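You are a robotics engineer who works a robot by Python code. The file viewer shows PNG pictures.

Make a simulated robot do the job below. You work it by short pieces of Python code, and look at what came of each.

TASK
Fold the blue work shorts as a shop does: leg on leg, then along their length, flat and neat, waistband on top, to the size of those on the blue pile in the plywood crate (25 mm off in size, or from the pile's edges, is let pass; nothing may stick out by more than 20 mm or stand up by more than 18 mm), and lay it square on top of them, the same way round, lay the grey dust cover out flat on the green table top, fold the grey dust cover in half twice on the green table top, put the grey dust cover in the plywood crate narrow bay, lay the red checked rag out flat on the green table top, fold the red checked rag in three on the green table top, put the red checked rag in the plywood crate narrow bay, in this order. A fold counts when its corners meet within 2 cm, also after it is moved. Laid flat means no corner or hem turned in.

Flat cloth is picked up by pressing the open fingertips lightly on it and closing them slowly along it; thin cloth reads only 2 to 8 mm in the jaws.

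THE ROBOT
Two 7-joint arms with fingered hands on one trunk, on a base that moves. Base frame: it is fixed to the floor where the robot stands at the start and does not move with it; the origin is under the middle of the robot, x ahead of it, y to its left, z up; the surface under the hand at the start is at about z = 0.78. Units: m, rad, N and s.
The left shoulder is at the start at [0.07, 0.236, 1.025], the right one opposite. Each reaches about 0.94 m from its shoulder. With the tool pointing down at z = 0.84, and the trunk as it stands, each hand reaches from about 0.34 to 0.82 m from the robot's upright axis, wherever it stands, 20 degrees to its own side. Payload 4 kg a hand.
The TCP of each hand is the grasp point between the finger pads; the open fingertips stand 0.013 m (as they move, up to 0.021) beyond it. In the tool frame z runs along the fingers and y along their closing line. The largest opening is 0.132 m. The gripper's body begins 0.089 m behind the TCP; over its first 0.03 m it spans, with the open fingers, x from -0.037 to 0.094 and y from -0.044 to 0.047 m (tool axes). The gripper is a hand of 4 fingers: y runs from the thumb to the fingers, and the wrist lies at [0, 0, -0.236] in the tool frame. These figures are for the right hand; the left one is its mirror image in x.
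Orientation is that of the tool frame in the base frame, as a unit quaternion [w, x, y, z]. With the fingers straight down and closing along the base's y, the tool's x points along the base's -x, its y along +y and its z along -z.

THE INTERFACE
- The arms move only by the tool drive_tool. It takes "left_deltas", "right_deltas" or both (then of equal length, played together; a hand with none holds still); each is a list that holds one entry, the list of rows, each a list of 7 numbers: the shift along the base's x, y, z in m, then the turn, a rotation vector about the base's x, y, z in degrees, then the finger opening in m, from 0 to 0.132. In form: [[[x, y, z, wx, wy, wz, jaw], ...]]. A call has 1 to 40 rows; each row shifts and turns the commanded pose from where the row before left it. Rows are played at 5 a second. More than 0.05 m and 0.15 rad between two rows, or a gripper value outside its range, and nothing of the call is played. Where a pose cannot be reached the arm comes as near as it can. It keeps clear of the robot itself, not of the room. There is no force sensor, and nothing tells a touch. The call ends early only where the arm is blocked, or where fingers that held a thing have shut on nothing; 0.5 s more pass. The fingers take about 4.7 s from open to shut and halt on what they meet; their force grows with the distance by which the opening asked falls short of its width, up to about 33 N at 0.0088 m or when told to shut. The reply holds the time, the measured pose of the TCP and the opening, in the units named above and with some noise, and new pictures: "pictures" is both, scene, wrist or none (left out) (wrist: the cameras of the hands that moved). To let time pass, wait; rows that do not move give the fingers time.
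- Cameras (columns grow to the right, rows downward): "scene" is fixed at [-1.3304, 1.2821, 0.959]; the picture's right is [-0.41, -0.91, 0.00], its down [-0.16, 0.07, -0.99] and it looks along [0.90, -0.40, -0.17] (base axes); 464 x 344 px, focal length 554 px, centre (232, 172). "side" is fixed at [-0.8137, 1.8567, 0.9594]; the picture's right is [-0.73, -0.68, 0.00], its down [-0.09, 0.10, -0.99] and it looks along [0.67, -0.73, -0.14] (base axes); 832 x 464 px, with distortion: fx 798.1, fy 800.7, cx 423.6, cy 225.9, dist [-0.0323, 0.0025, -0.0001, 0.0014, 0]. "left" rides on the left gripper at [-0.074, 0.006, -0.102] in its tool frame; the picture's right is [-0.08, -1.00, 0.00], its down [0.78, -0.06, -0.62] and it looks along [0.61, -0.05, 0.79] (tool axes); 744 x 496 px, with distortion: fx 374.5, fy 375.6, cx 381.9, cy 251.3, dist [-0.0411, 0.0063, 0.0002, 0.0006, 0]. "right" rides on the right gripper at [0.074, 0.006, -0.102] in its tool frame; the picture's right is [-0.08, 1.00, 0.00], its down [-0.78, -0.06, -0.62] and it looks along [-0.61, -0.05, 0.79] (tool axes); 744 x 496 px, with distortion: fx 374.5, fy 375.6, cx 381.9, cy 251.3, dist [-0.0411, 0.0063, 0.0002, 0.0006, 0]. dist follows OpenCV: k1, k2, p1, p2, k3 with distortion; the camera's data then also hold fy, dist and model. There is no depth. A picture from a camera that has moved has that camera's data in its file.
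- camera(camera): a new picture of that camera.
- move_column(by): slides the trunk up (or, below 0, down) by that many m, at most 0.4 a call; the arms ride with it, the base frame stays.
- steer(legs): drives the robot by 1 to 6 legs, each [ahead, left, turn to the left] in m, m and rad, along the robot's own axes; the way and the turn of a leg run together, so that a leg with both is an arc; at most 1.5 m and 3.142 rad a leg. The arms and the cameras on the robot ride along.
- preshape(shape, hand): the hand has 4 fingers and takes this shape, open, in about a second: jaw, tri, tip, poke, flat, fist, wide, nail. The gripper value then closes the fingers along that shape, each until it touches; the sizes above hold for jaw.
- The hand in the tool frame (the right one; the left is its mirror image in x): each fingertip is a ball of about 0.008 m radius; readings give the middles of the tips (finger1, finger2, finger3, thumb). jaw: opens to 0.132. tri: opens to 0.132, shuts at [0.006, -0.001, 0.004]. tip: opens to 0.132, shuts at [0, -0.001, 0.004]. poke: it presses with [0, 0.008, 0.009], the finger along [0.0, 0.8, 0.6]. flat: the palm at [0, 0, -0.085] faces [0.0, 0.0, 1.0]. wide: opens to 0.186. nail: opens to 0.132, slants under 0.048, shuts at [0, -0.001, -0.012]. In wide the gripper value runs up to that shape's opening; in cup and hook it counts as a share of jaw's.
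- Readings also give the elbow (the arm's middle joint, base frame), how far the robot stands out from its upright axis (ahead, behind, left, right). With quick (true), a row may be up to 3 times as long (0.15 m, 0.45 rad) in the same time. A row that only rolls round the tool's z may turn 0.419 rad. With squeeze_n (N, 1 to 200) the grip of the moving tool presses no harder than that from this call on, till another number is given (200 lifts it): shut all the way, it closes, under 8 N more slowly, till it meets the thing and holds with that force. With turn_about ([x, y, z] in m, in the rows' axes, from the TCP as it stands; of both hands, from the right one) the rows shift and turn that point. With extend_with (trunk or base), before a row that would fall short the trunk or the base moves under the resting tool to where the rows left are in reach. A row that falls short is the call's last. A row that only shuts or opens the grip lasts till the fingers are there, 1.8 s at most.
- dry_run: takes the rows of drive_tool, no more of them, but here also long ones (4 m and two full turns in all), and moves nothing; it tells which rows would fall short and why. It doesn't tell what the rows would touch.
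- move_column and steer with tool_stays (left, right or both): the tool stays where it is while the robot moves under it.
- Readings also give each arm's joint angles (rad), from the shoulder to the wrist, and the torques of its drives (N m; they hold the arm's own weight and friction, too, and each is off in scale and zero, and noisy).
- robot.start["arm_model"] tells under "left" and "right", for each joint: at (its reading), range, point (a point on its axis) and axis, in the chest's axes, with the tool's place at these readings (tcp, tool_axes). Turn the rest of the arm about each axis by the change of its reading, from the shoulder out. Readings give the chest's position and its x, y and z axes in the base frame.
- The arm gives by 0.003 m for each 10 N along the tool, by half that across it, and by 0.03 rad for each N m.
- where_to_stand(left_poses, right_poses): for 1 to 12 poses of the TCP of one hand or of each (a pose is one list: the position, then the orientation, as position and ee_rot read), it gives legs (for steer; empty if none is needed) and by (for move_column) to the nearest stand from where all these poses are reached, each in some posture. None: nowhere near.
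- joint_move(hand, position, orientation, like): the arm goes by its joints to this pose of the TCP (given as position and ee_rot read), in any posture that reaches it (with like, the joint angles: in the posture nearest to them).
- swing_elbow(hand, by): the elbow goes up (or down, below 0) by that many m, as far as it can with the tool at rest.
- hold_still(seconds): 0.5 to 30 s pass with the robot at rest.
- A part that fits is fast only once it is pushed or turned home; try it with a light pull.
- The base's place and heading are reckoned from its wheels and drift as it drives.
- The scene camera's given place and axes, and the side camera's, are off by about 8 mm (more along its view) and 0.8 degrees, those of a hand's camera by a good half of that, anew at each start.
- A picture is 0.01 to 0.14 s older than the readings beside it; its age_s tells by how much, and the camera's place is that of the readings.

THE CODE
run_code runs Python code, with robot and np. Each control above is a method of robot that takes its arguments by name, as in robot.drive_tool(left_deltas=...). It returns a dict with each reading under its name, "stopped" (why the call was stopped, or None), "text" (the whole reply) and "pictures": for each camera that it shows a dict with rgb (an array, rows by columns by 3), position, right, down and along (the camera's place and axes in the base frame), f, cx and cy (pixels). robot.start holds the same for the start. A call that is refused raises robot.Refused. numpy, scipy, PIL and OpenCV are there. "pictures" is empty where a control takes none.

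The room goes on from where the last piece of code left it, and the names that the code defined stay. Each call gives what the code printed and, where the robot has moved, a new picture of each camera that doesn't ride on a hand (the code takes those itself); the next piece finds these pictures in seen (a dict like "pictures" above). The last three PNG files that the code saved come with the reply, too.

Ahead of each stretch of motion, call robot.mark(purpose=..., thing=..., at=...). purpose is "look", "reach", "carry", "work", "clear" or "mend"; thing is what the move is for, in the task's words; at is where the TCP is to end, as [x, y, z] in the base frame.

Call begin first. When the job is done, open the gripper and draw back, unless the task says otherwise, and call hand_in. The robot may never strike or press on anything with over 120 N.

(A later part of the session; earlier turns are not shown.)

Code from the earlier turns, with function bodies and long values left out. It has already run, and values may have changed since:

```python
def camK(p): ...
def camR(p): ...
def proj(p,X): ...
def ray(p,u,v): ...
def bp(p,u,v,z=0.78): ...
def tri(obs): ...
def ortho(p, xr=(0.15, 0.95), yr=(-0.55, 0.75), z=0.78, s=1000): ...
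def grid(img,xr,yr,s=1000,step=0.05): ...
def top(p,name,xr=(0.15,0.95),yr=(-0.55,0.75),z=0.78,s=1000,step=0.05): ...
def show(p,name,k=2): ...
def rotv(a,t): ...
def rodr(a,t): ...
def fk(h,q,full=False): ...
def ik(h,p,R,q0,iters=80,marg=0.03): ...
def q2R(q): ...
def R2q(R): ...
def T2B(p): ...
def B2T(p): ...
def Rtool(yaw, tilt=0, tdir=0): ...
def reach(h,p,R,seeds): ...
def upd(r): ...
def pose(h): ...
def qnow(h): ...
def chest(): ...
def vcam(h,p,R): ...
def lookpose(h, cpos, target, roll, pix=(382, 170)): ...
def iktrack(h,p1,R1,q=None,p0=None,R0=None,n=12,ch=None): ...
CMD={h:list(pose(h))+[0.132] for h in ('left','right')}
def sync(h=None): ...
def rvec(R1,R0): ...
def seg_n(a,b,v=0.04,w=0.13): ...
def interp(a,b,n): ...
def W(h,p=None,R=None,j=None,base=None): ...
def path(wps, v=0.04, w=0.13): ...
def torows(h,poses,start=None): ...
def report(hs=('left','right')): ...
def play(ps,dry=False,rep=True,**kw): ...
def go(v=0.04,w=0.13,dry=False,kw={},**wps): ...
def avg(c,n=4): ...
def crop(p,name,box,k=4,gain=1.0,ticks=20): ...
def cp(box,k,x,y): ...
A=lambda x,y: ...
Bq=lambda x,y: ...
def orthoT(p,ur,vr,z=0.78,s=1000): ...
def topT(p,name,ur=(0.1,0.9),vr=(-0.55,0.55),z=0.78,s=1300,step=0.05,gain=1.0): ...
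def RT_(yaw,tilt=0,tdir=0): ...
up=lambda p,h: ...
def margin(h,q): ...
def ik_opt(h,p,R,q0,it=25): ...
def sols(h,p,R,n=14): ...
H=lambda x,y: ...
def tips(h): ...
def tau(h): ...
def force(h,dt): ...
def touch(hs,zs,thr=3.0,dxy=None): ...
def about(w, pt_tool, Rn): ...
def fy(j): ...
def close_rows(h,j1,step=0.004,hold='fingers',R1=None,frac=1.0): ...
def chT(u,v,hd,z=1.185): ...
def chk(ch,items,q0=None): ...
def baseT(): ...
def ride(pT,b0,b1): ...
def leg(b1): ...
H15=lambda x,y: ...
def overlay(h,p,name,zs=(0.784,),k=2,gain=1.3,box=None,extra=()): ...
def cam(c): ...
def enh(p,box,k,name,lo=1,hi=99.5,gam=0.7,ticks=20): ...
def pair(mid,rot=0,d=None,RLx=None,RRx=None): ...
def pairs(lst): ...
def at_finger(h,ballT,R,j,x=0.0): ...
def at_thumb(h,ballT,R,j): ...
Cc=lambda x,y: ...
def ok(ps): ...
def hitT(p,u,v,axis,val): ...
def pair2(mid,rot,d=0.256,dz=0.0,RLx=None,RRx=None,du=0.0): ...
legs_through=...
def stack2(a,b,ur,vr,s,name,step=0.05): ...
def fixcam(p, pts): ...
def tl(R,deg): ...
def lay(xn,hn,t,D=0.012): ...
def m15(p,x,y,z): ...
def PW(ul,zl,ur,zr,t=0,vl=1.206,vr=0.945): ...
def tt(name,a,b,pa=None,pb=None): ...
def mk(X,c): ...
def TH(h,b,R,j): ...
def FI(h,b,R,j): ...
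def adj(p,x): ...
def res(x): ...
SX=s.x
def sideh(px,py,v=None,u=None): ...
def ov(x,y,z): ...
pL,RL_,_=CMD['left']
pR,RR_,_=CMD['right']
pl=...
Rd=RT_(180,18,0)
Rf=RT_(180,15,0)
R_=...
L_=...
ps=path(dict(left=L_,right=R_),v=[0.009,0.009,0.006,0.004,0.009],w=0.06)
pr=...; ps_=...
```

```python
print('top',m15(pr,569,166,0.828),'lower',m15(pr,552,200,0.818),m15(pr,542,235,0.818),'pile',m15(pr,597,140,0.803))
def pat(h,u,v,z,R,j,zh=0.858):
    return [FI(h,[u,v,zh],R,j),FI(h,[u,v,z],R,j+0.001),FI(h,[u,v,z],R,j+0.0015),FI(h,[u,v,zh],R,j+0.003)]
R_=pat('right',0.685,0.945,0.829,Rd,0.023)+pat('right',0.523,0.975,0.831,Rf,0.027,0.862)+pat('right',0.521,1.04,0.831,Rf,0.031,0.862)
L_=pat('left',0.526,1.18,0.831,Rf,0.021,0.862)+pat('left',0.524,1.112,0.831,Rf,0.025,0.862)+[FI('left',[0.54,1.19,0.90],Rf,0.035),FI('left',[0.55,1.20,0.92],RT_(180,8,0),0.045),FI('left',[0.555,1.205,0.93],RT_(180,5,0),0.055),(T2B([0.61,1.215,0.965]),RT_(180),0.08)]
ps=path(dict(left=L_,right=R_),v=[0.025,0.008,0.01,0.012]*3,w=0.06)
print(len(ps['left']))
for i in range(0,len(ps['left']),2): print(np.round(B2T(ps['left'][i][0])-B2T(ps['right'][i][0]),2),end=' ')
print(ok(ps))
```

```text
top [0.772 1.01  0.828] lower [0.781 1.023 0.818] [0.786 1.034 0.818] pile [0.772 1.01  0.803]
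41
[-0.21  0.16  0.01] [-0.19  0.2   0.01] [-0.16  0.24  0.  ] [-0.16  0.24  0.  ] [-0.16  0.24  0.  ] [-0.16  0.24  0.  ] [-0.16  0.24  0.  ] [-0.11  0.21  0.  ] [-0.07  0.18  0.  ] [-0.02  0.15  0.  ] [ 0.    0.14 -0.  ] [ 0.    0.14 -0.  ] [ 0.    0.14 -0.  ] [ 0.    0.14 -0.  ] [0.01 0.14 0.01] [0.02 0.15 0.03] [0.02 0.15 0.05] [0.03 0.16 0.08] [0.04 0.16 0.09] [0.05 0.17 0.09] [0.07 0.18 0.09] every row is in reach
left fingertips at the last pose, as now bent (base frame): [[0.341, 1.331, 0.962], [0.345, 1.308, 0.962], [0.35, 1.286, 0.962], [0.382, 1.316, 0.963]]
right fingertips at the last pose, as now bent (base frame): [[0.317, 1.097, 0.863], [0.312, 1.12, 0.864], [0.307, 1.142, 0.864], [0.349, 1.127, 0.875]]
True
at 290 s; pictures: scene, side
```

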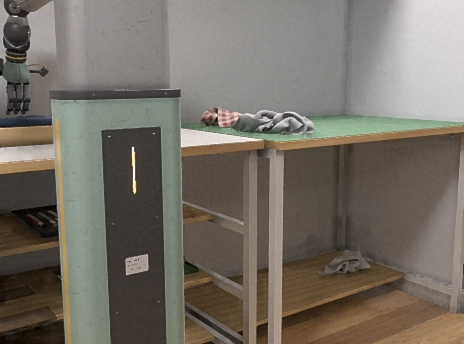

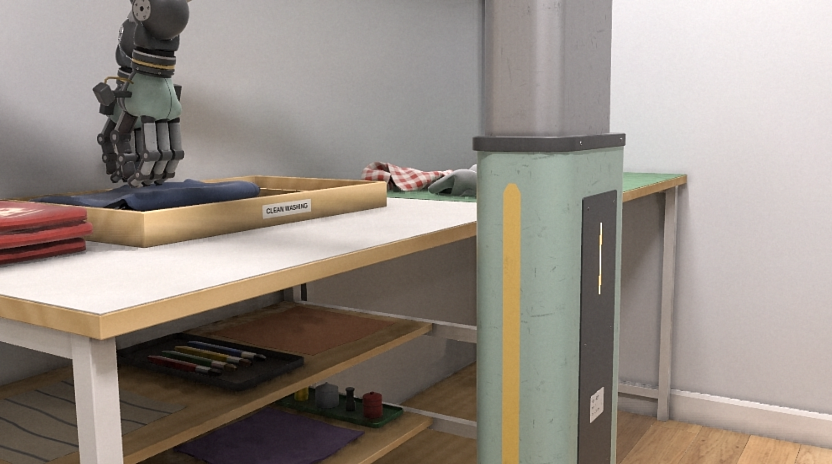

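```python
R_2=R_+[(T2B([0.62,0.96,0.965]),RT_(180),0.07)]
L_2=L_[:8]+[FI('left',[0.535,1.185,0.89],Rf,0.032),FI('left',[0.54,1.19,0.90],RT_(180,13,0),0.036),FI('left',[0.543,1.193,0.905],RT_(180,12,0),0.04),FI('left',[0.548,1.197,0.915],RT_(180,10,0),0.048),(T2B([0.61,1.215,0.965]),RT_(180),0.085)]
ps=path(dict(left=L_2,right=R_2),v=[0.025,0.008,0.01,0.012]*3+[0.025],w=0.06)
robot.mark(purpose="work",thing="blue work shorts",at=list(R_[9][0]))
play(ps)
pr=avg('right',4); pl=avg('left',4); topT(pl,'a.png',(0.42,0.86),(0.84,1.28),0.826,2000,0.05,1.6); topT(pr,'b.png',(0.42,0.86),(0.84,1.28),0.826,2000,0.05,1.6); ps_=avg('side',6); enh(ps_,(20,140,280,230),6,'c.png',hi=70)
```

```text
left pos [0.3625 1.3106 0.9662] T [0.6123 1.2142 0.9662] err [ 2.4 -0.4  1.2] roterr [ 0.1 -0.1 -0.1] jaw 0.0796 q [ 1.78  0.48 -1.98  1.62 -1.25  0.16 -0.41] elbowT [0.45 1.43 1.36]
right pos [0.4188 1.0584 0.9657] T [0.6181 0.9558 0.9657] err [-1.1 -4.5  0.7] roterr [ 0.1  0.2 -0. ] jaw 0.0653 q [ 1.78  0.34 -1.99  1.51 -1.23  0.21 -0.42] elbowT [0.44 0.74 1.37]
t 300.4 base [-0.1609, 1.0597, 0.172] chest [-0.1572, 1.0643, 1.3098]
at 300 s; pictures: scene, side, a.png, b.png, c.png
```

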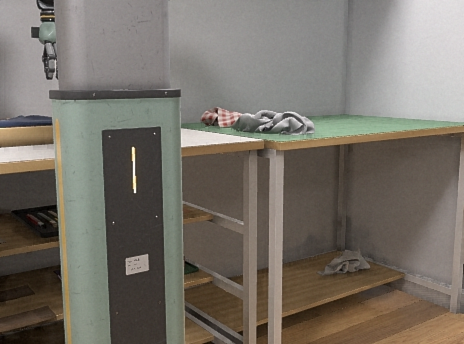

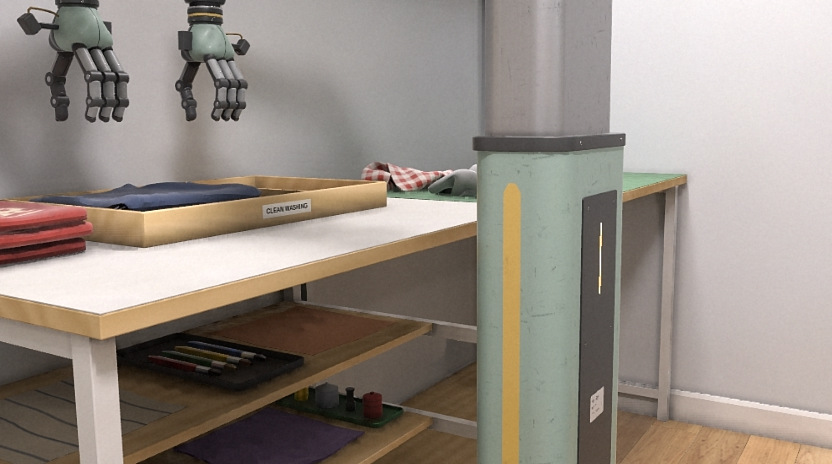

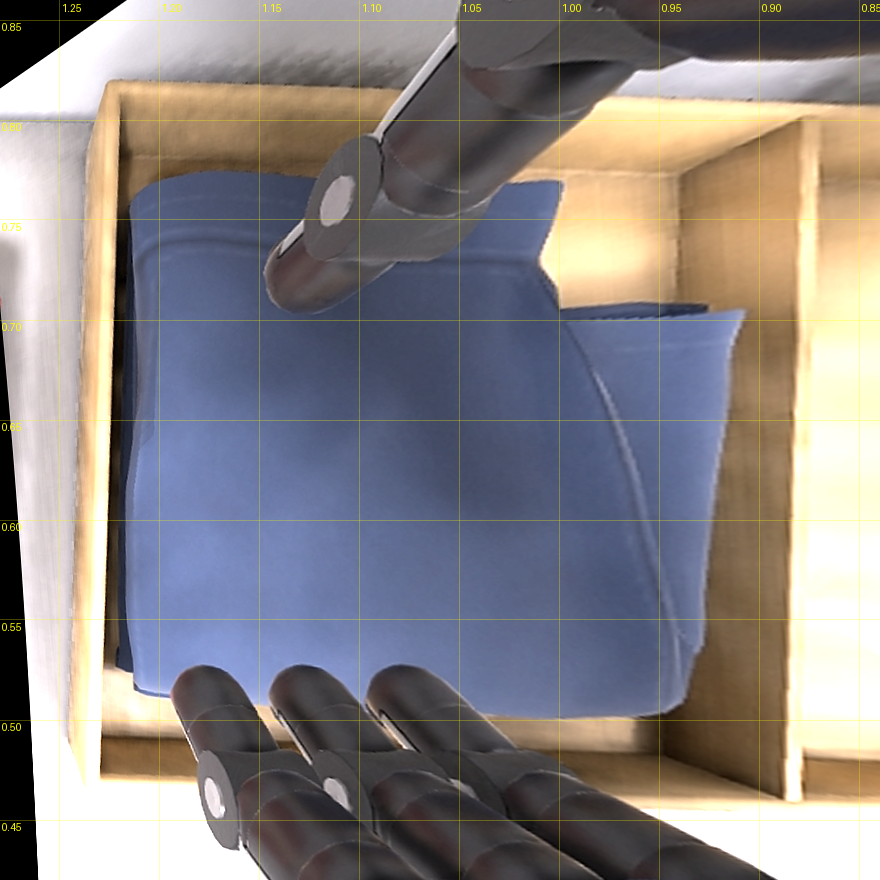

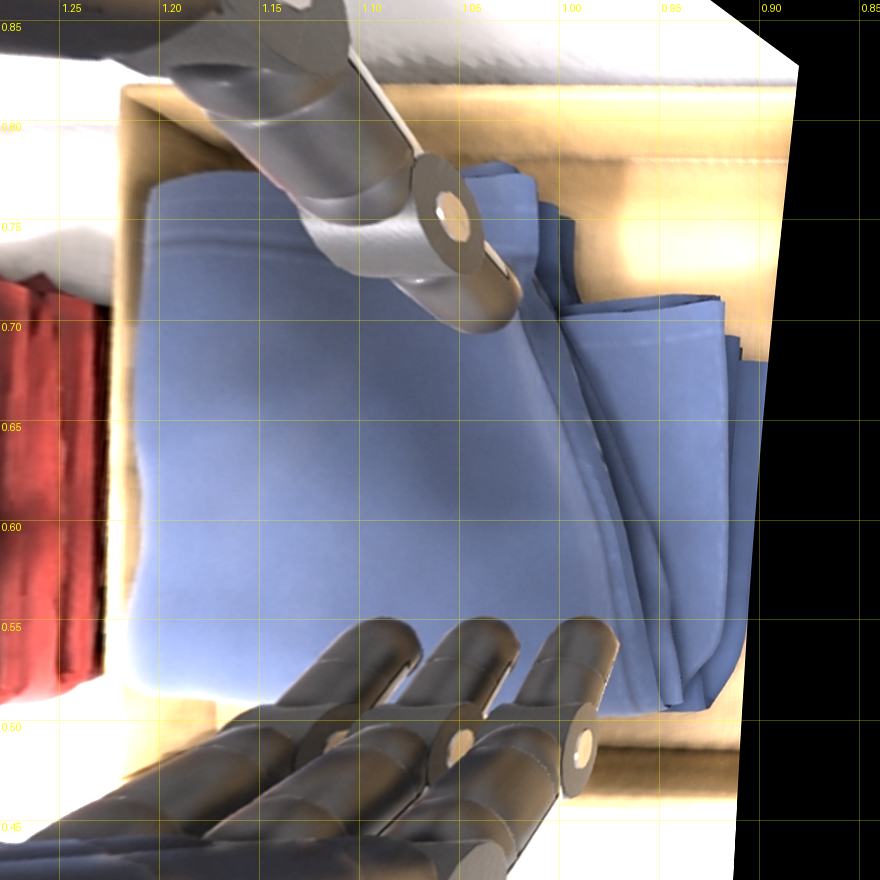

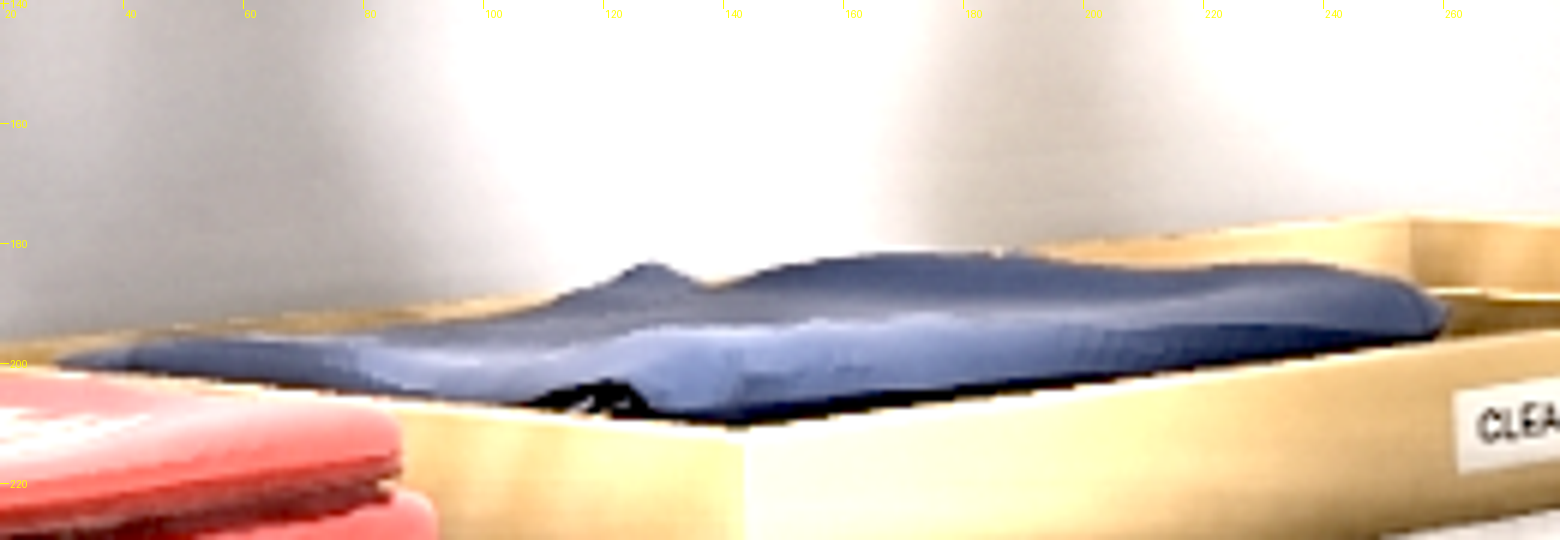

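```python
lg=legs_through([(-0.22,0.78,0),(-0.22,0.32,0)]); print(lg)
robot.mark(purpose="reach",thing="grey dust cover",at=list(T2B([0.35,0.3,0.96])))
r=upd(robot.steer(legs=lg)); sync(); print(r.get('stopped')); report(); print(baseT())
pl=avg('left',4); pr=avg('right',4); show(pl,'a.png',1.5); show(pr,'b.png',1.5); ps_=avg('side',6); crop(ps_,'c.png',(330,120,560,230),6,1.0)
```

```text
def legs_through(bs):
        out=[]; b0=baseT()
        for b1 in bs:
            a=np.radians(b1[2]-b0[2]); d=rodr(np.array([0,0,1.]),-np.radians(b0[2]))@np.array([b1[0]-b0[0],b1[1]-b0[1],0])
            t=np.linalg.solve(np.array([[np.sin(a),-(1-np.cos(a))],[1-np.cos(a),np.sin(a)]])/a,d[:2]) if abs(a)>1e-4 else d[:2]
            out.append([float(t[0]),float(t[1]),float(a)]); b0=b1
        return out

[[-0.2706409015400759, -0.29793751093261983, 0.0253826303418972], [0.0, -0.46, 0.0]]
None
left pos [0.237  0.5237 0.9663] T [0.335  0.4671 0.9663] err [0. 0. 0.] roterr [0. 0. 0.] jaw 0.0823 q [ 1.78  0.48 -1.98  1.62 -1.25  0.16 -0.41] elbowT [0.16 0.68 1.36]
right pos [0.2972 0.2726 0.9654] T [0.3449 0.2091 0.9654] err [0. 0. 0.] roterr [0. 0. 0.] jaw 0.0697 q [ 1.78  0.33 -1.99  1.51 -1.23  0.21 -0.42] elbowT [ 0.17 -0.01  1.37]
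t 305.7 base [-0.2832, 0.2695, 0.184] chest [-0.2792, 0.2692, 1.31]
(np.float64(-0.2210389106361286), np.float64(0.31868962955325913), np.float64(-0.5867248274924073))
at 306 s; pictures: scene, side, a.png, b.png, c.png
```

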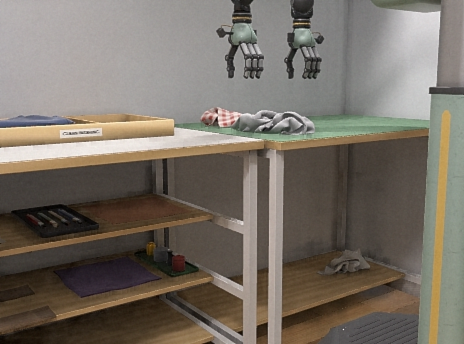

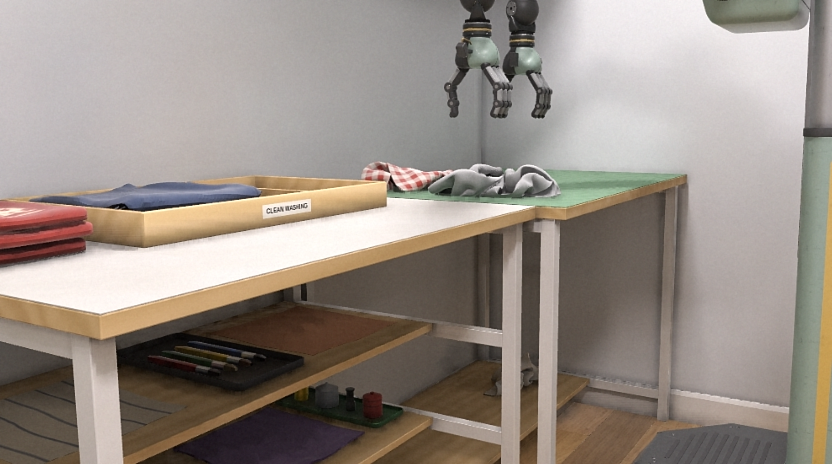

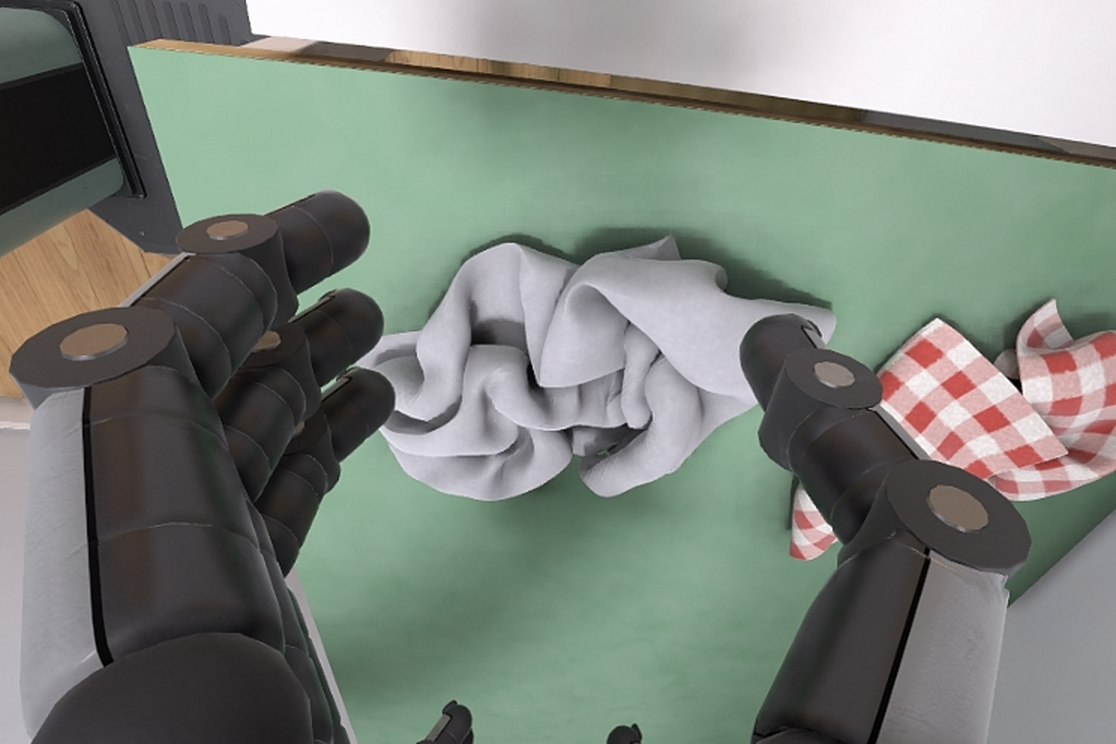

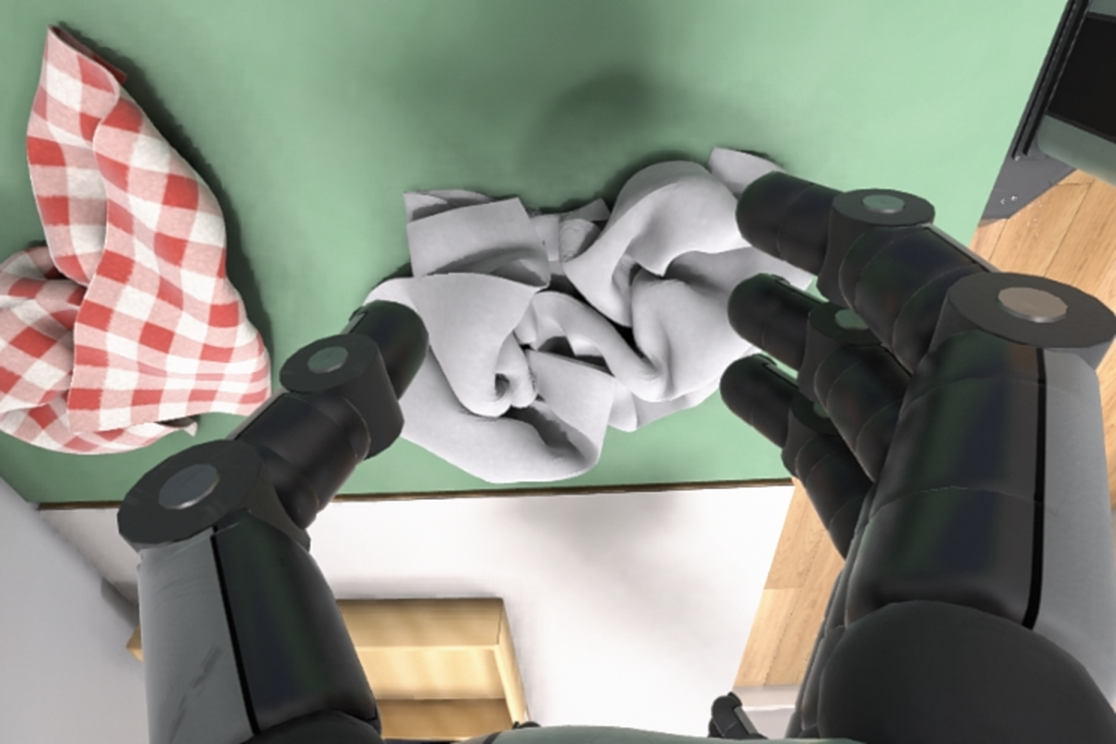

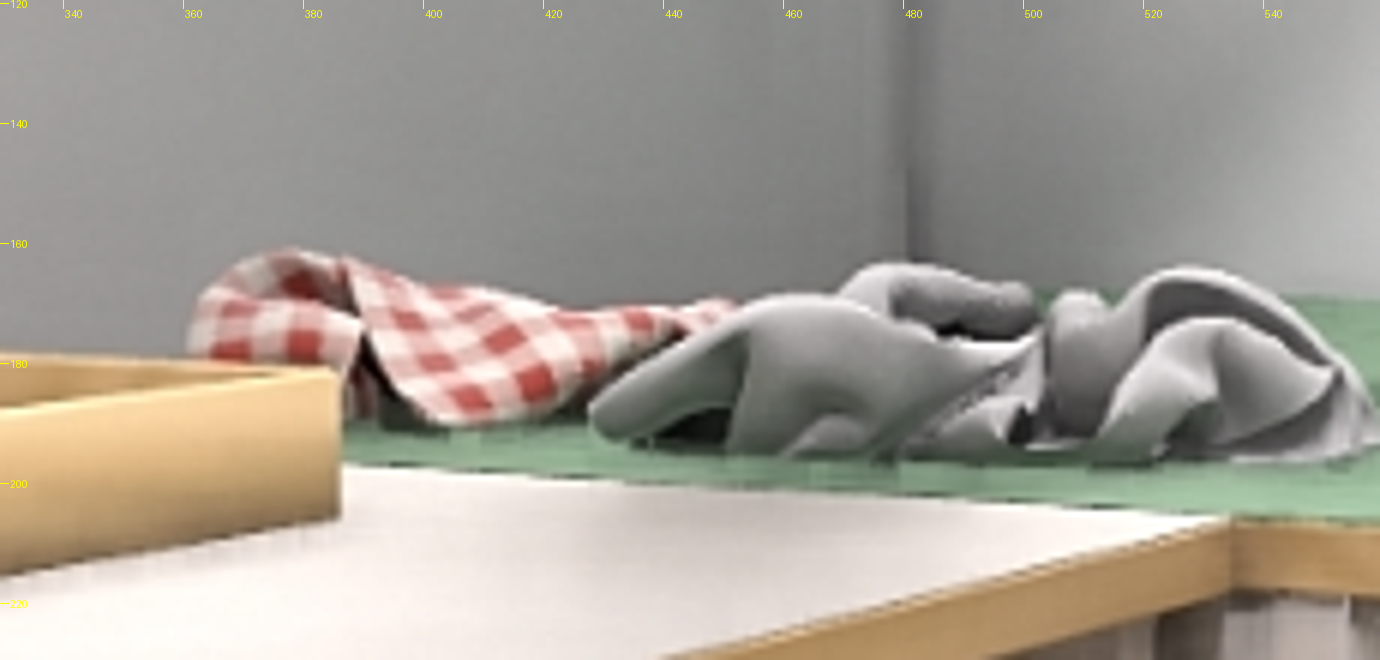

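```python
pl=avg('left',10); pr=avg('right',10)
crop(pl,'a.png',(230,140,570,350),4,1.1); crop(pr,'b.png',(230,85,560,335),4,1.0)
print('table corner',m15(pl,128,46,0.78))
```

```text
table corner [0.13  0.488 0.78 ]
at 306 s; pictures: a.png, b.png
```

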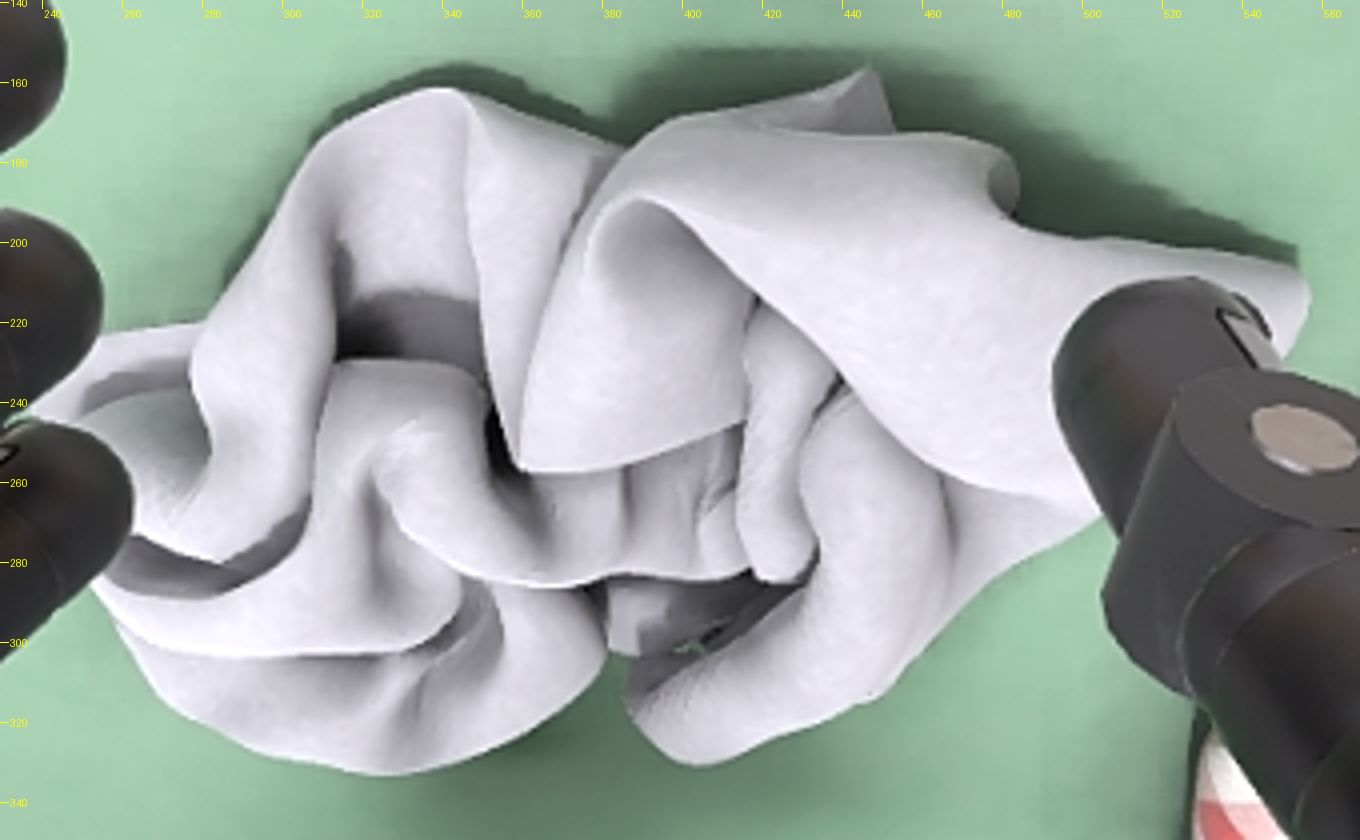

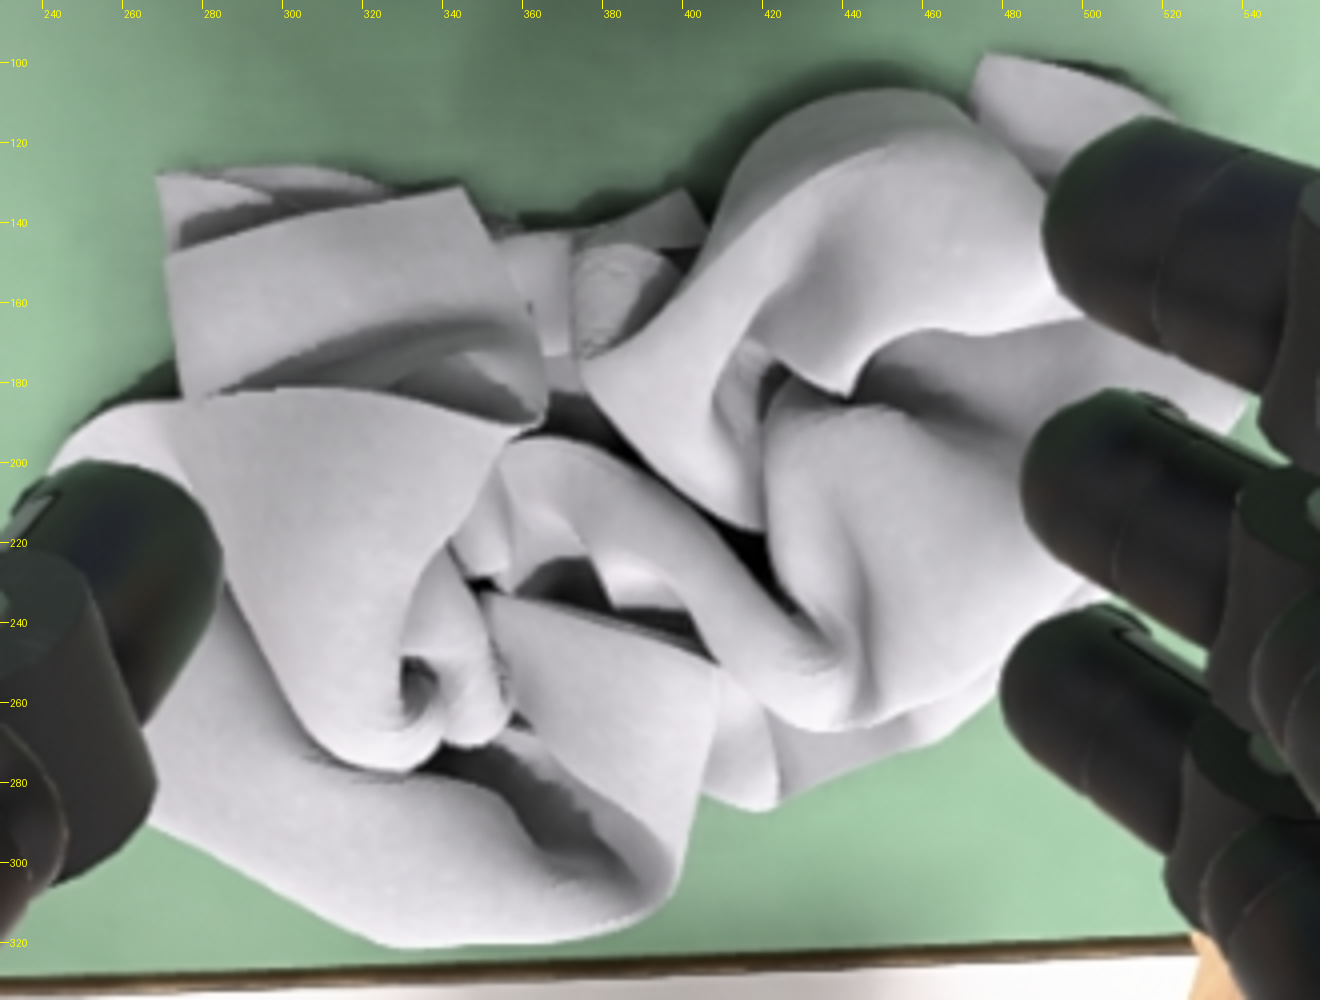

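```python
A=tt('A',(359.5,257),(409.5,251))
tt('edge1',(415,245),(352,233))
tt('edge2 apex',(385,190),(394,310))
tt('ridge',(345,284),(378,176))
tt('knob',(425,284),(355,191))
crop(pl,'a.png',(320,170,450,300),8,1.1); crop(pr,'b.png',(320,195,450,325),8,1.0)
for nm,uv in dict(B=(345,131),C=(269,128),D=(400,131),E=(476,98)).items(): print(nm,np.round(B2T(bp(pr,*uv,0.785)),3))
print('F',np.round(B2T(bp(pl,447,156,0.785)),3))
```

```text
A [0.329 0.337 0.818] [array([-0.3,  0. ]), array([-0.3,  0. ])]
edge1 [0.38  0.334 0.791] [array([-0.1,  0. ]), array([-0.1,  0. ])]
edge2 apex [0.345 0.405 0.821] [array([0.3, 0.1]), array([ 0.3, -0. ])]
ridge [0.334 0.279 0.792] [array([17.5,  2.1]), array([21.7, -0.1])]
knob [0.384 0.291 0.795] [array([-12.1,  -1.3]), array([-14. ,   3.1])]
B [0.375 0.242 0.785]
C [0.434 0.235 0.785]
D [0.332 0.245 0.785]
E [0.276 0.223 0.785]
F [0.394 0.421 0.785]
at 306 s; pictures: a.png, b.png
```

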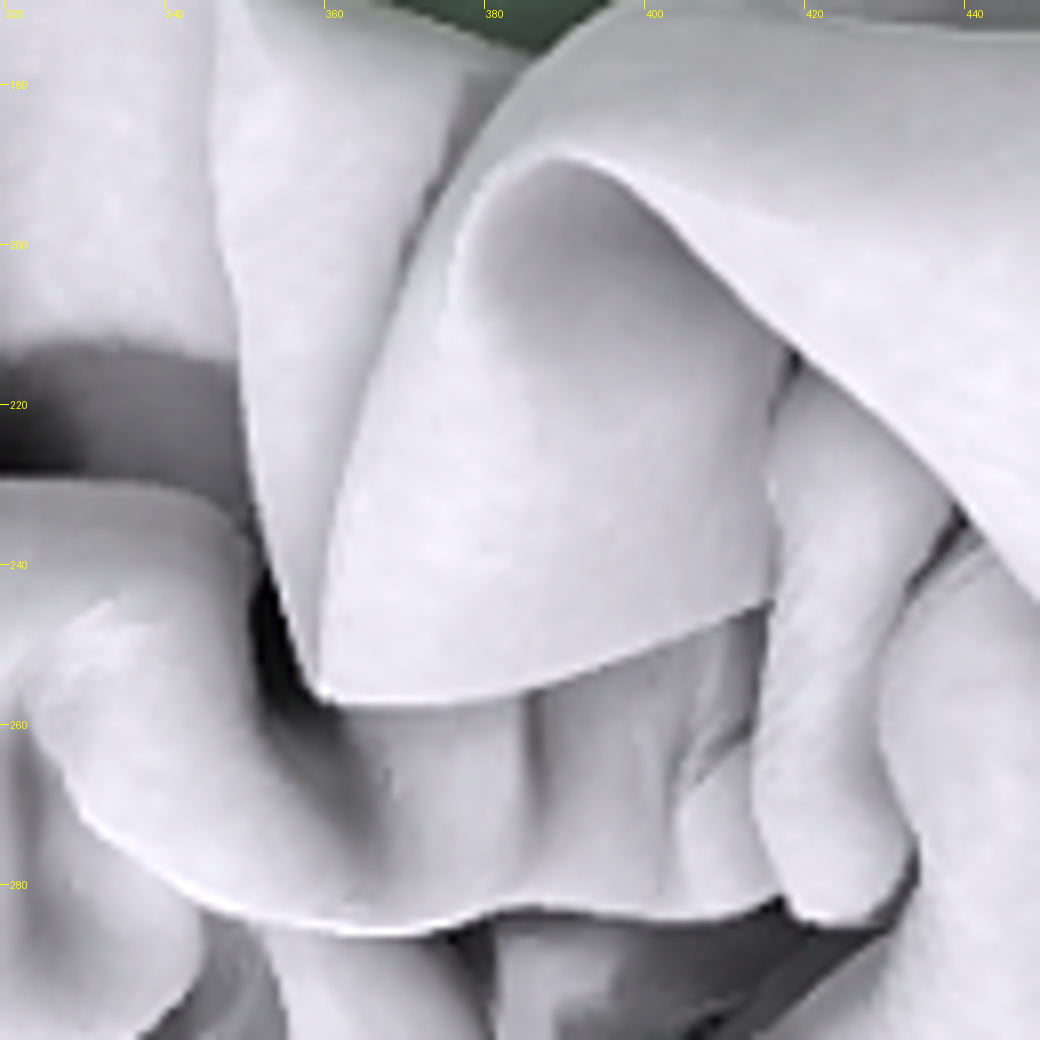

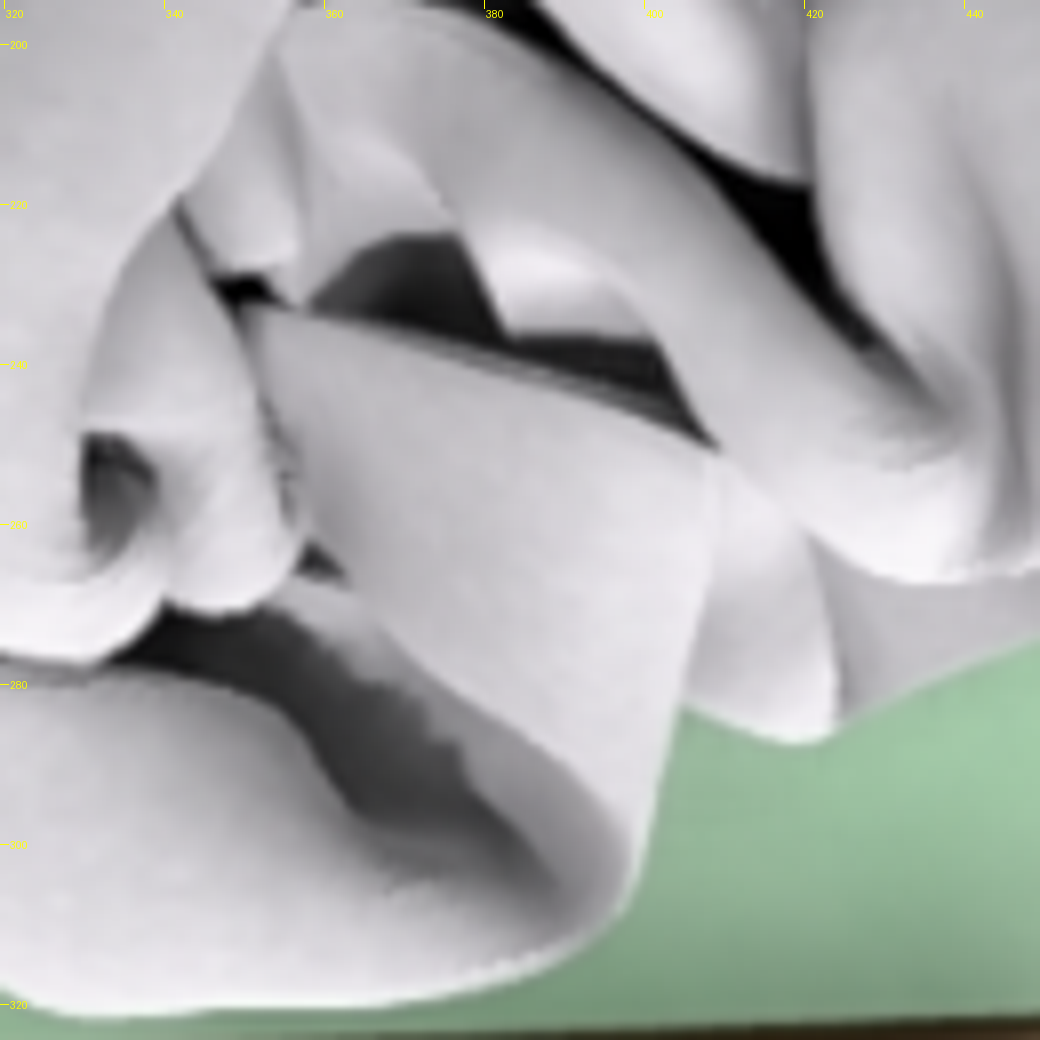

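```python
pr=avg('right',16)
enh(pr,(255,110,425,215),8,'a.png',lo=0.5,hi=99.5,gam=1.0)
enh(pr,(440,85,560,200),8,'b.png',lo=0.5,hi=99.5,gam=1.0)
sc=avg('scene',10); crop(sc,'c.png',(190,95,330,145),10,1.0)
```

```text
at 306 s; pictures: a.png, b.png, c.png
```

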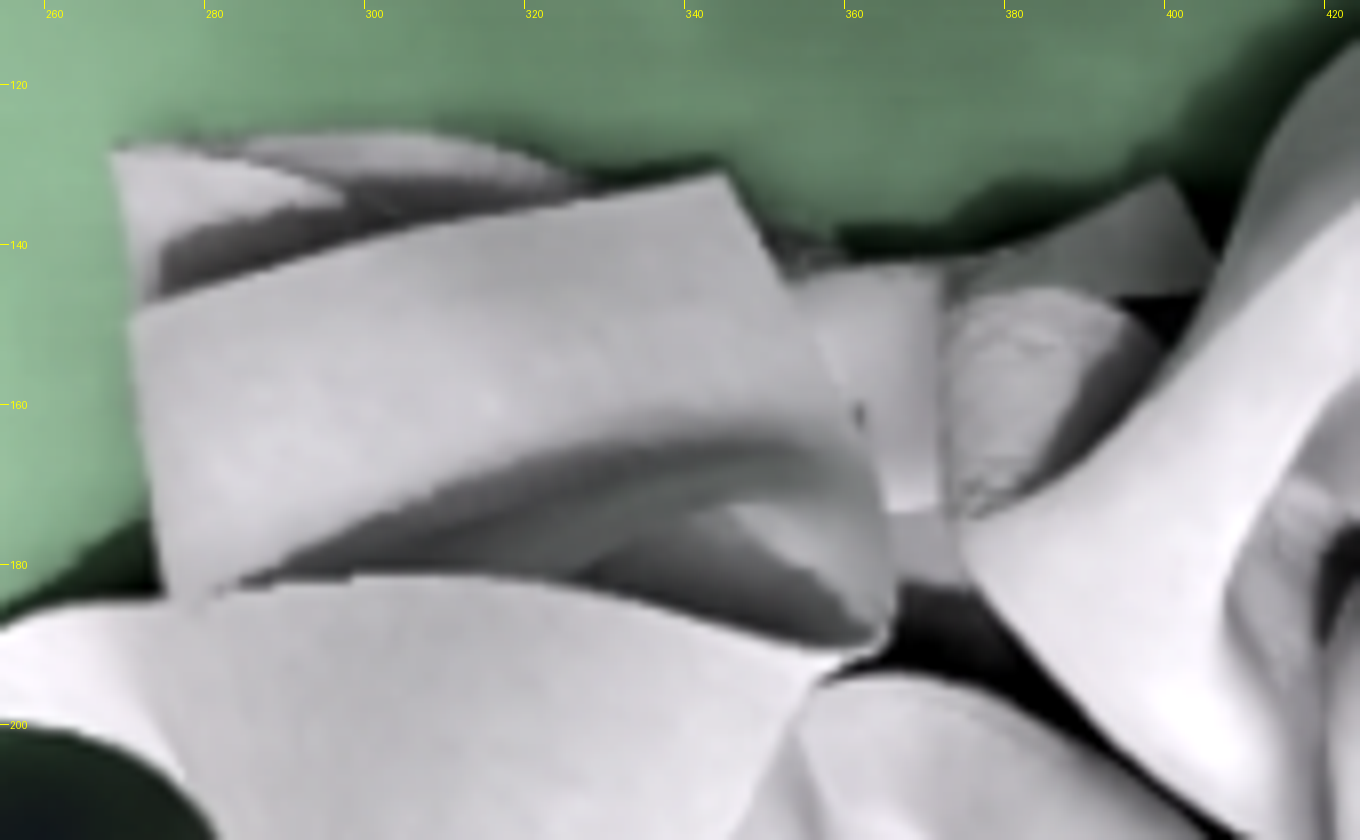

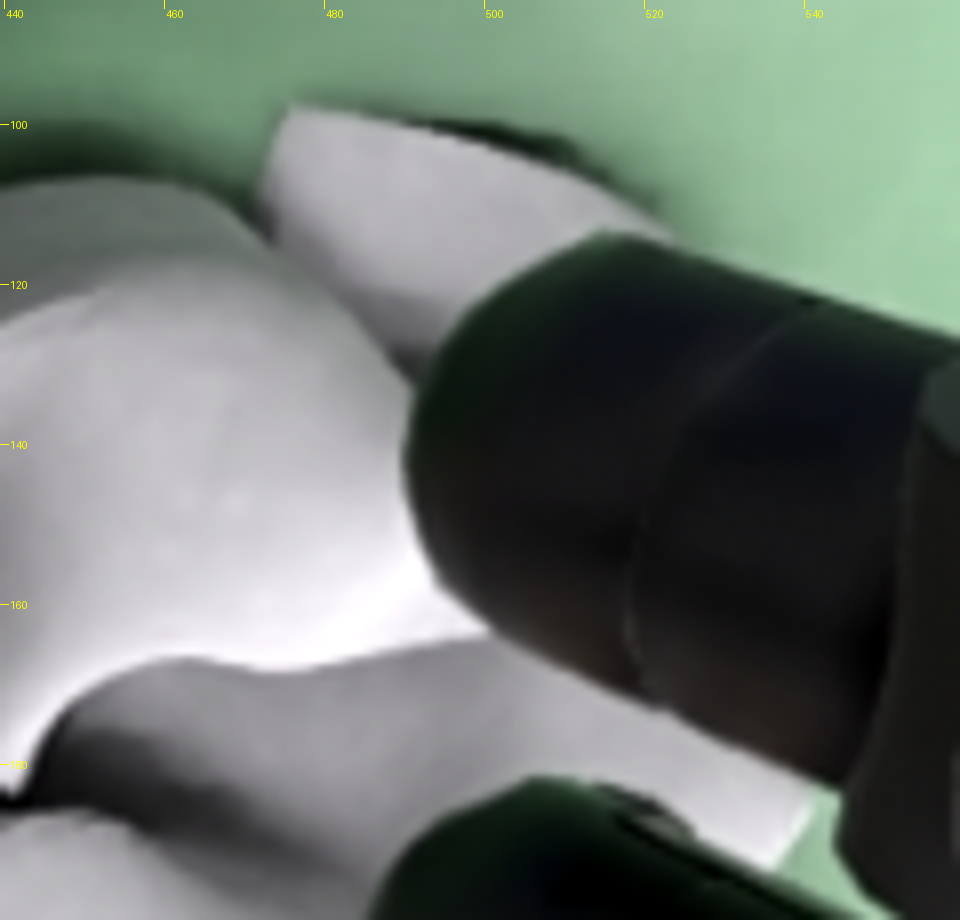

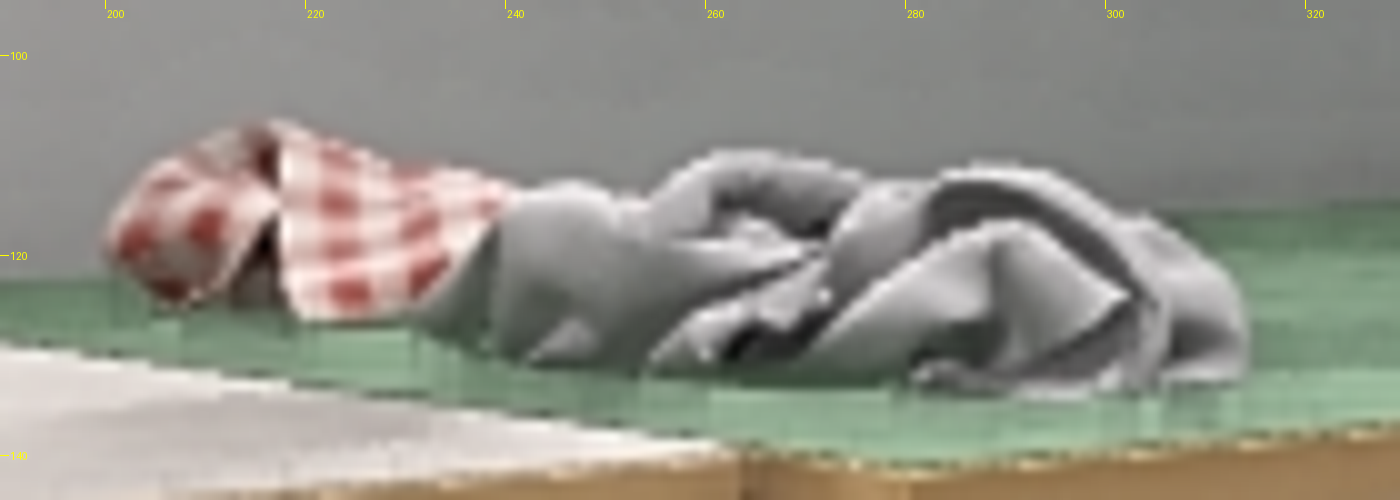

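```python
robot.mark(purpose="reach",thing="grey dust cover",at=list(T2B([0.39,0.25,0.797])))
upd(robot.preshape(shape='tip',hand='right')); CMD['right'][2]=0.132
def lean(R,deg): return rodr(T2B([1,0,0]),np.radians(deg))@R   # + : wrist to the right, fingers point left
RB=lean(RT_(180),10)
ps=path(dict(right=[(T2B([0.385,0.232,0.858]),RB,0.045)]),v=0.008)
if ok(ps):
    play(ps); pr2=avg('right',6); overlay('right',pr2,'a.png',zs=(0.785,),k=2,gain=1.0); enh(pr2,(230,90,520,300),5,'b.png',gam=1.0)
```

```text
every row is in reach
right fingertips at the last pose, as now bent (base frame): [[0.238, 0.26, 0.863], [0.26, 0.29, 0.852], [0.231, 0.305, 0.87], [0.402, 0.318, 0.852]]
right pos [0.3315 0.3031 0.8577] T [0.3845 0.2323 0.8577] err [-0.6  0.2 -0.3] roterr [-0.3 -0.1  0.1] jaw 0.0466 q [ 1.54  0.28 -2.02  1.21 -0.98  0.22 -0.6 ] elbowT [0.18 0.01 1.29]
t 310.1 base [-0.2832, 0.2695, 0.184] chest [-0.2788, 0.2701, 1.3097]
at 310 s; pictures: scene, side, a.png, b.png
```

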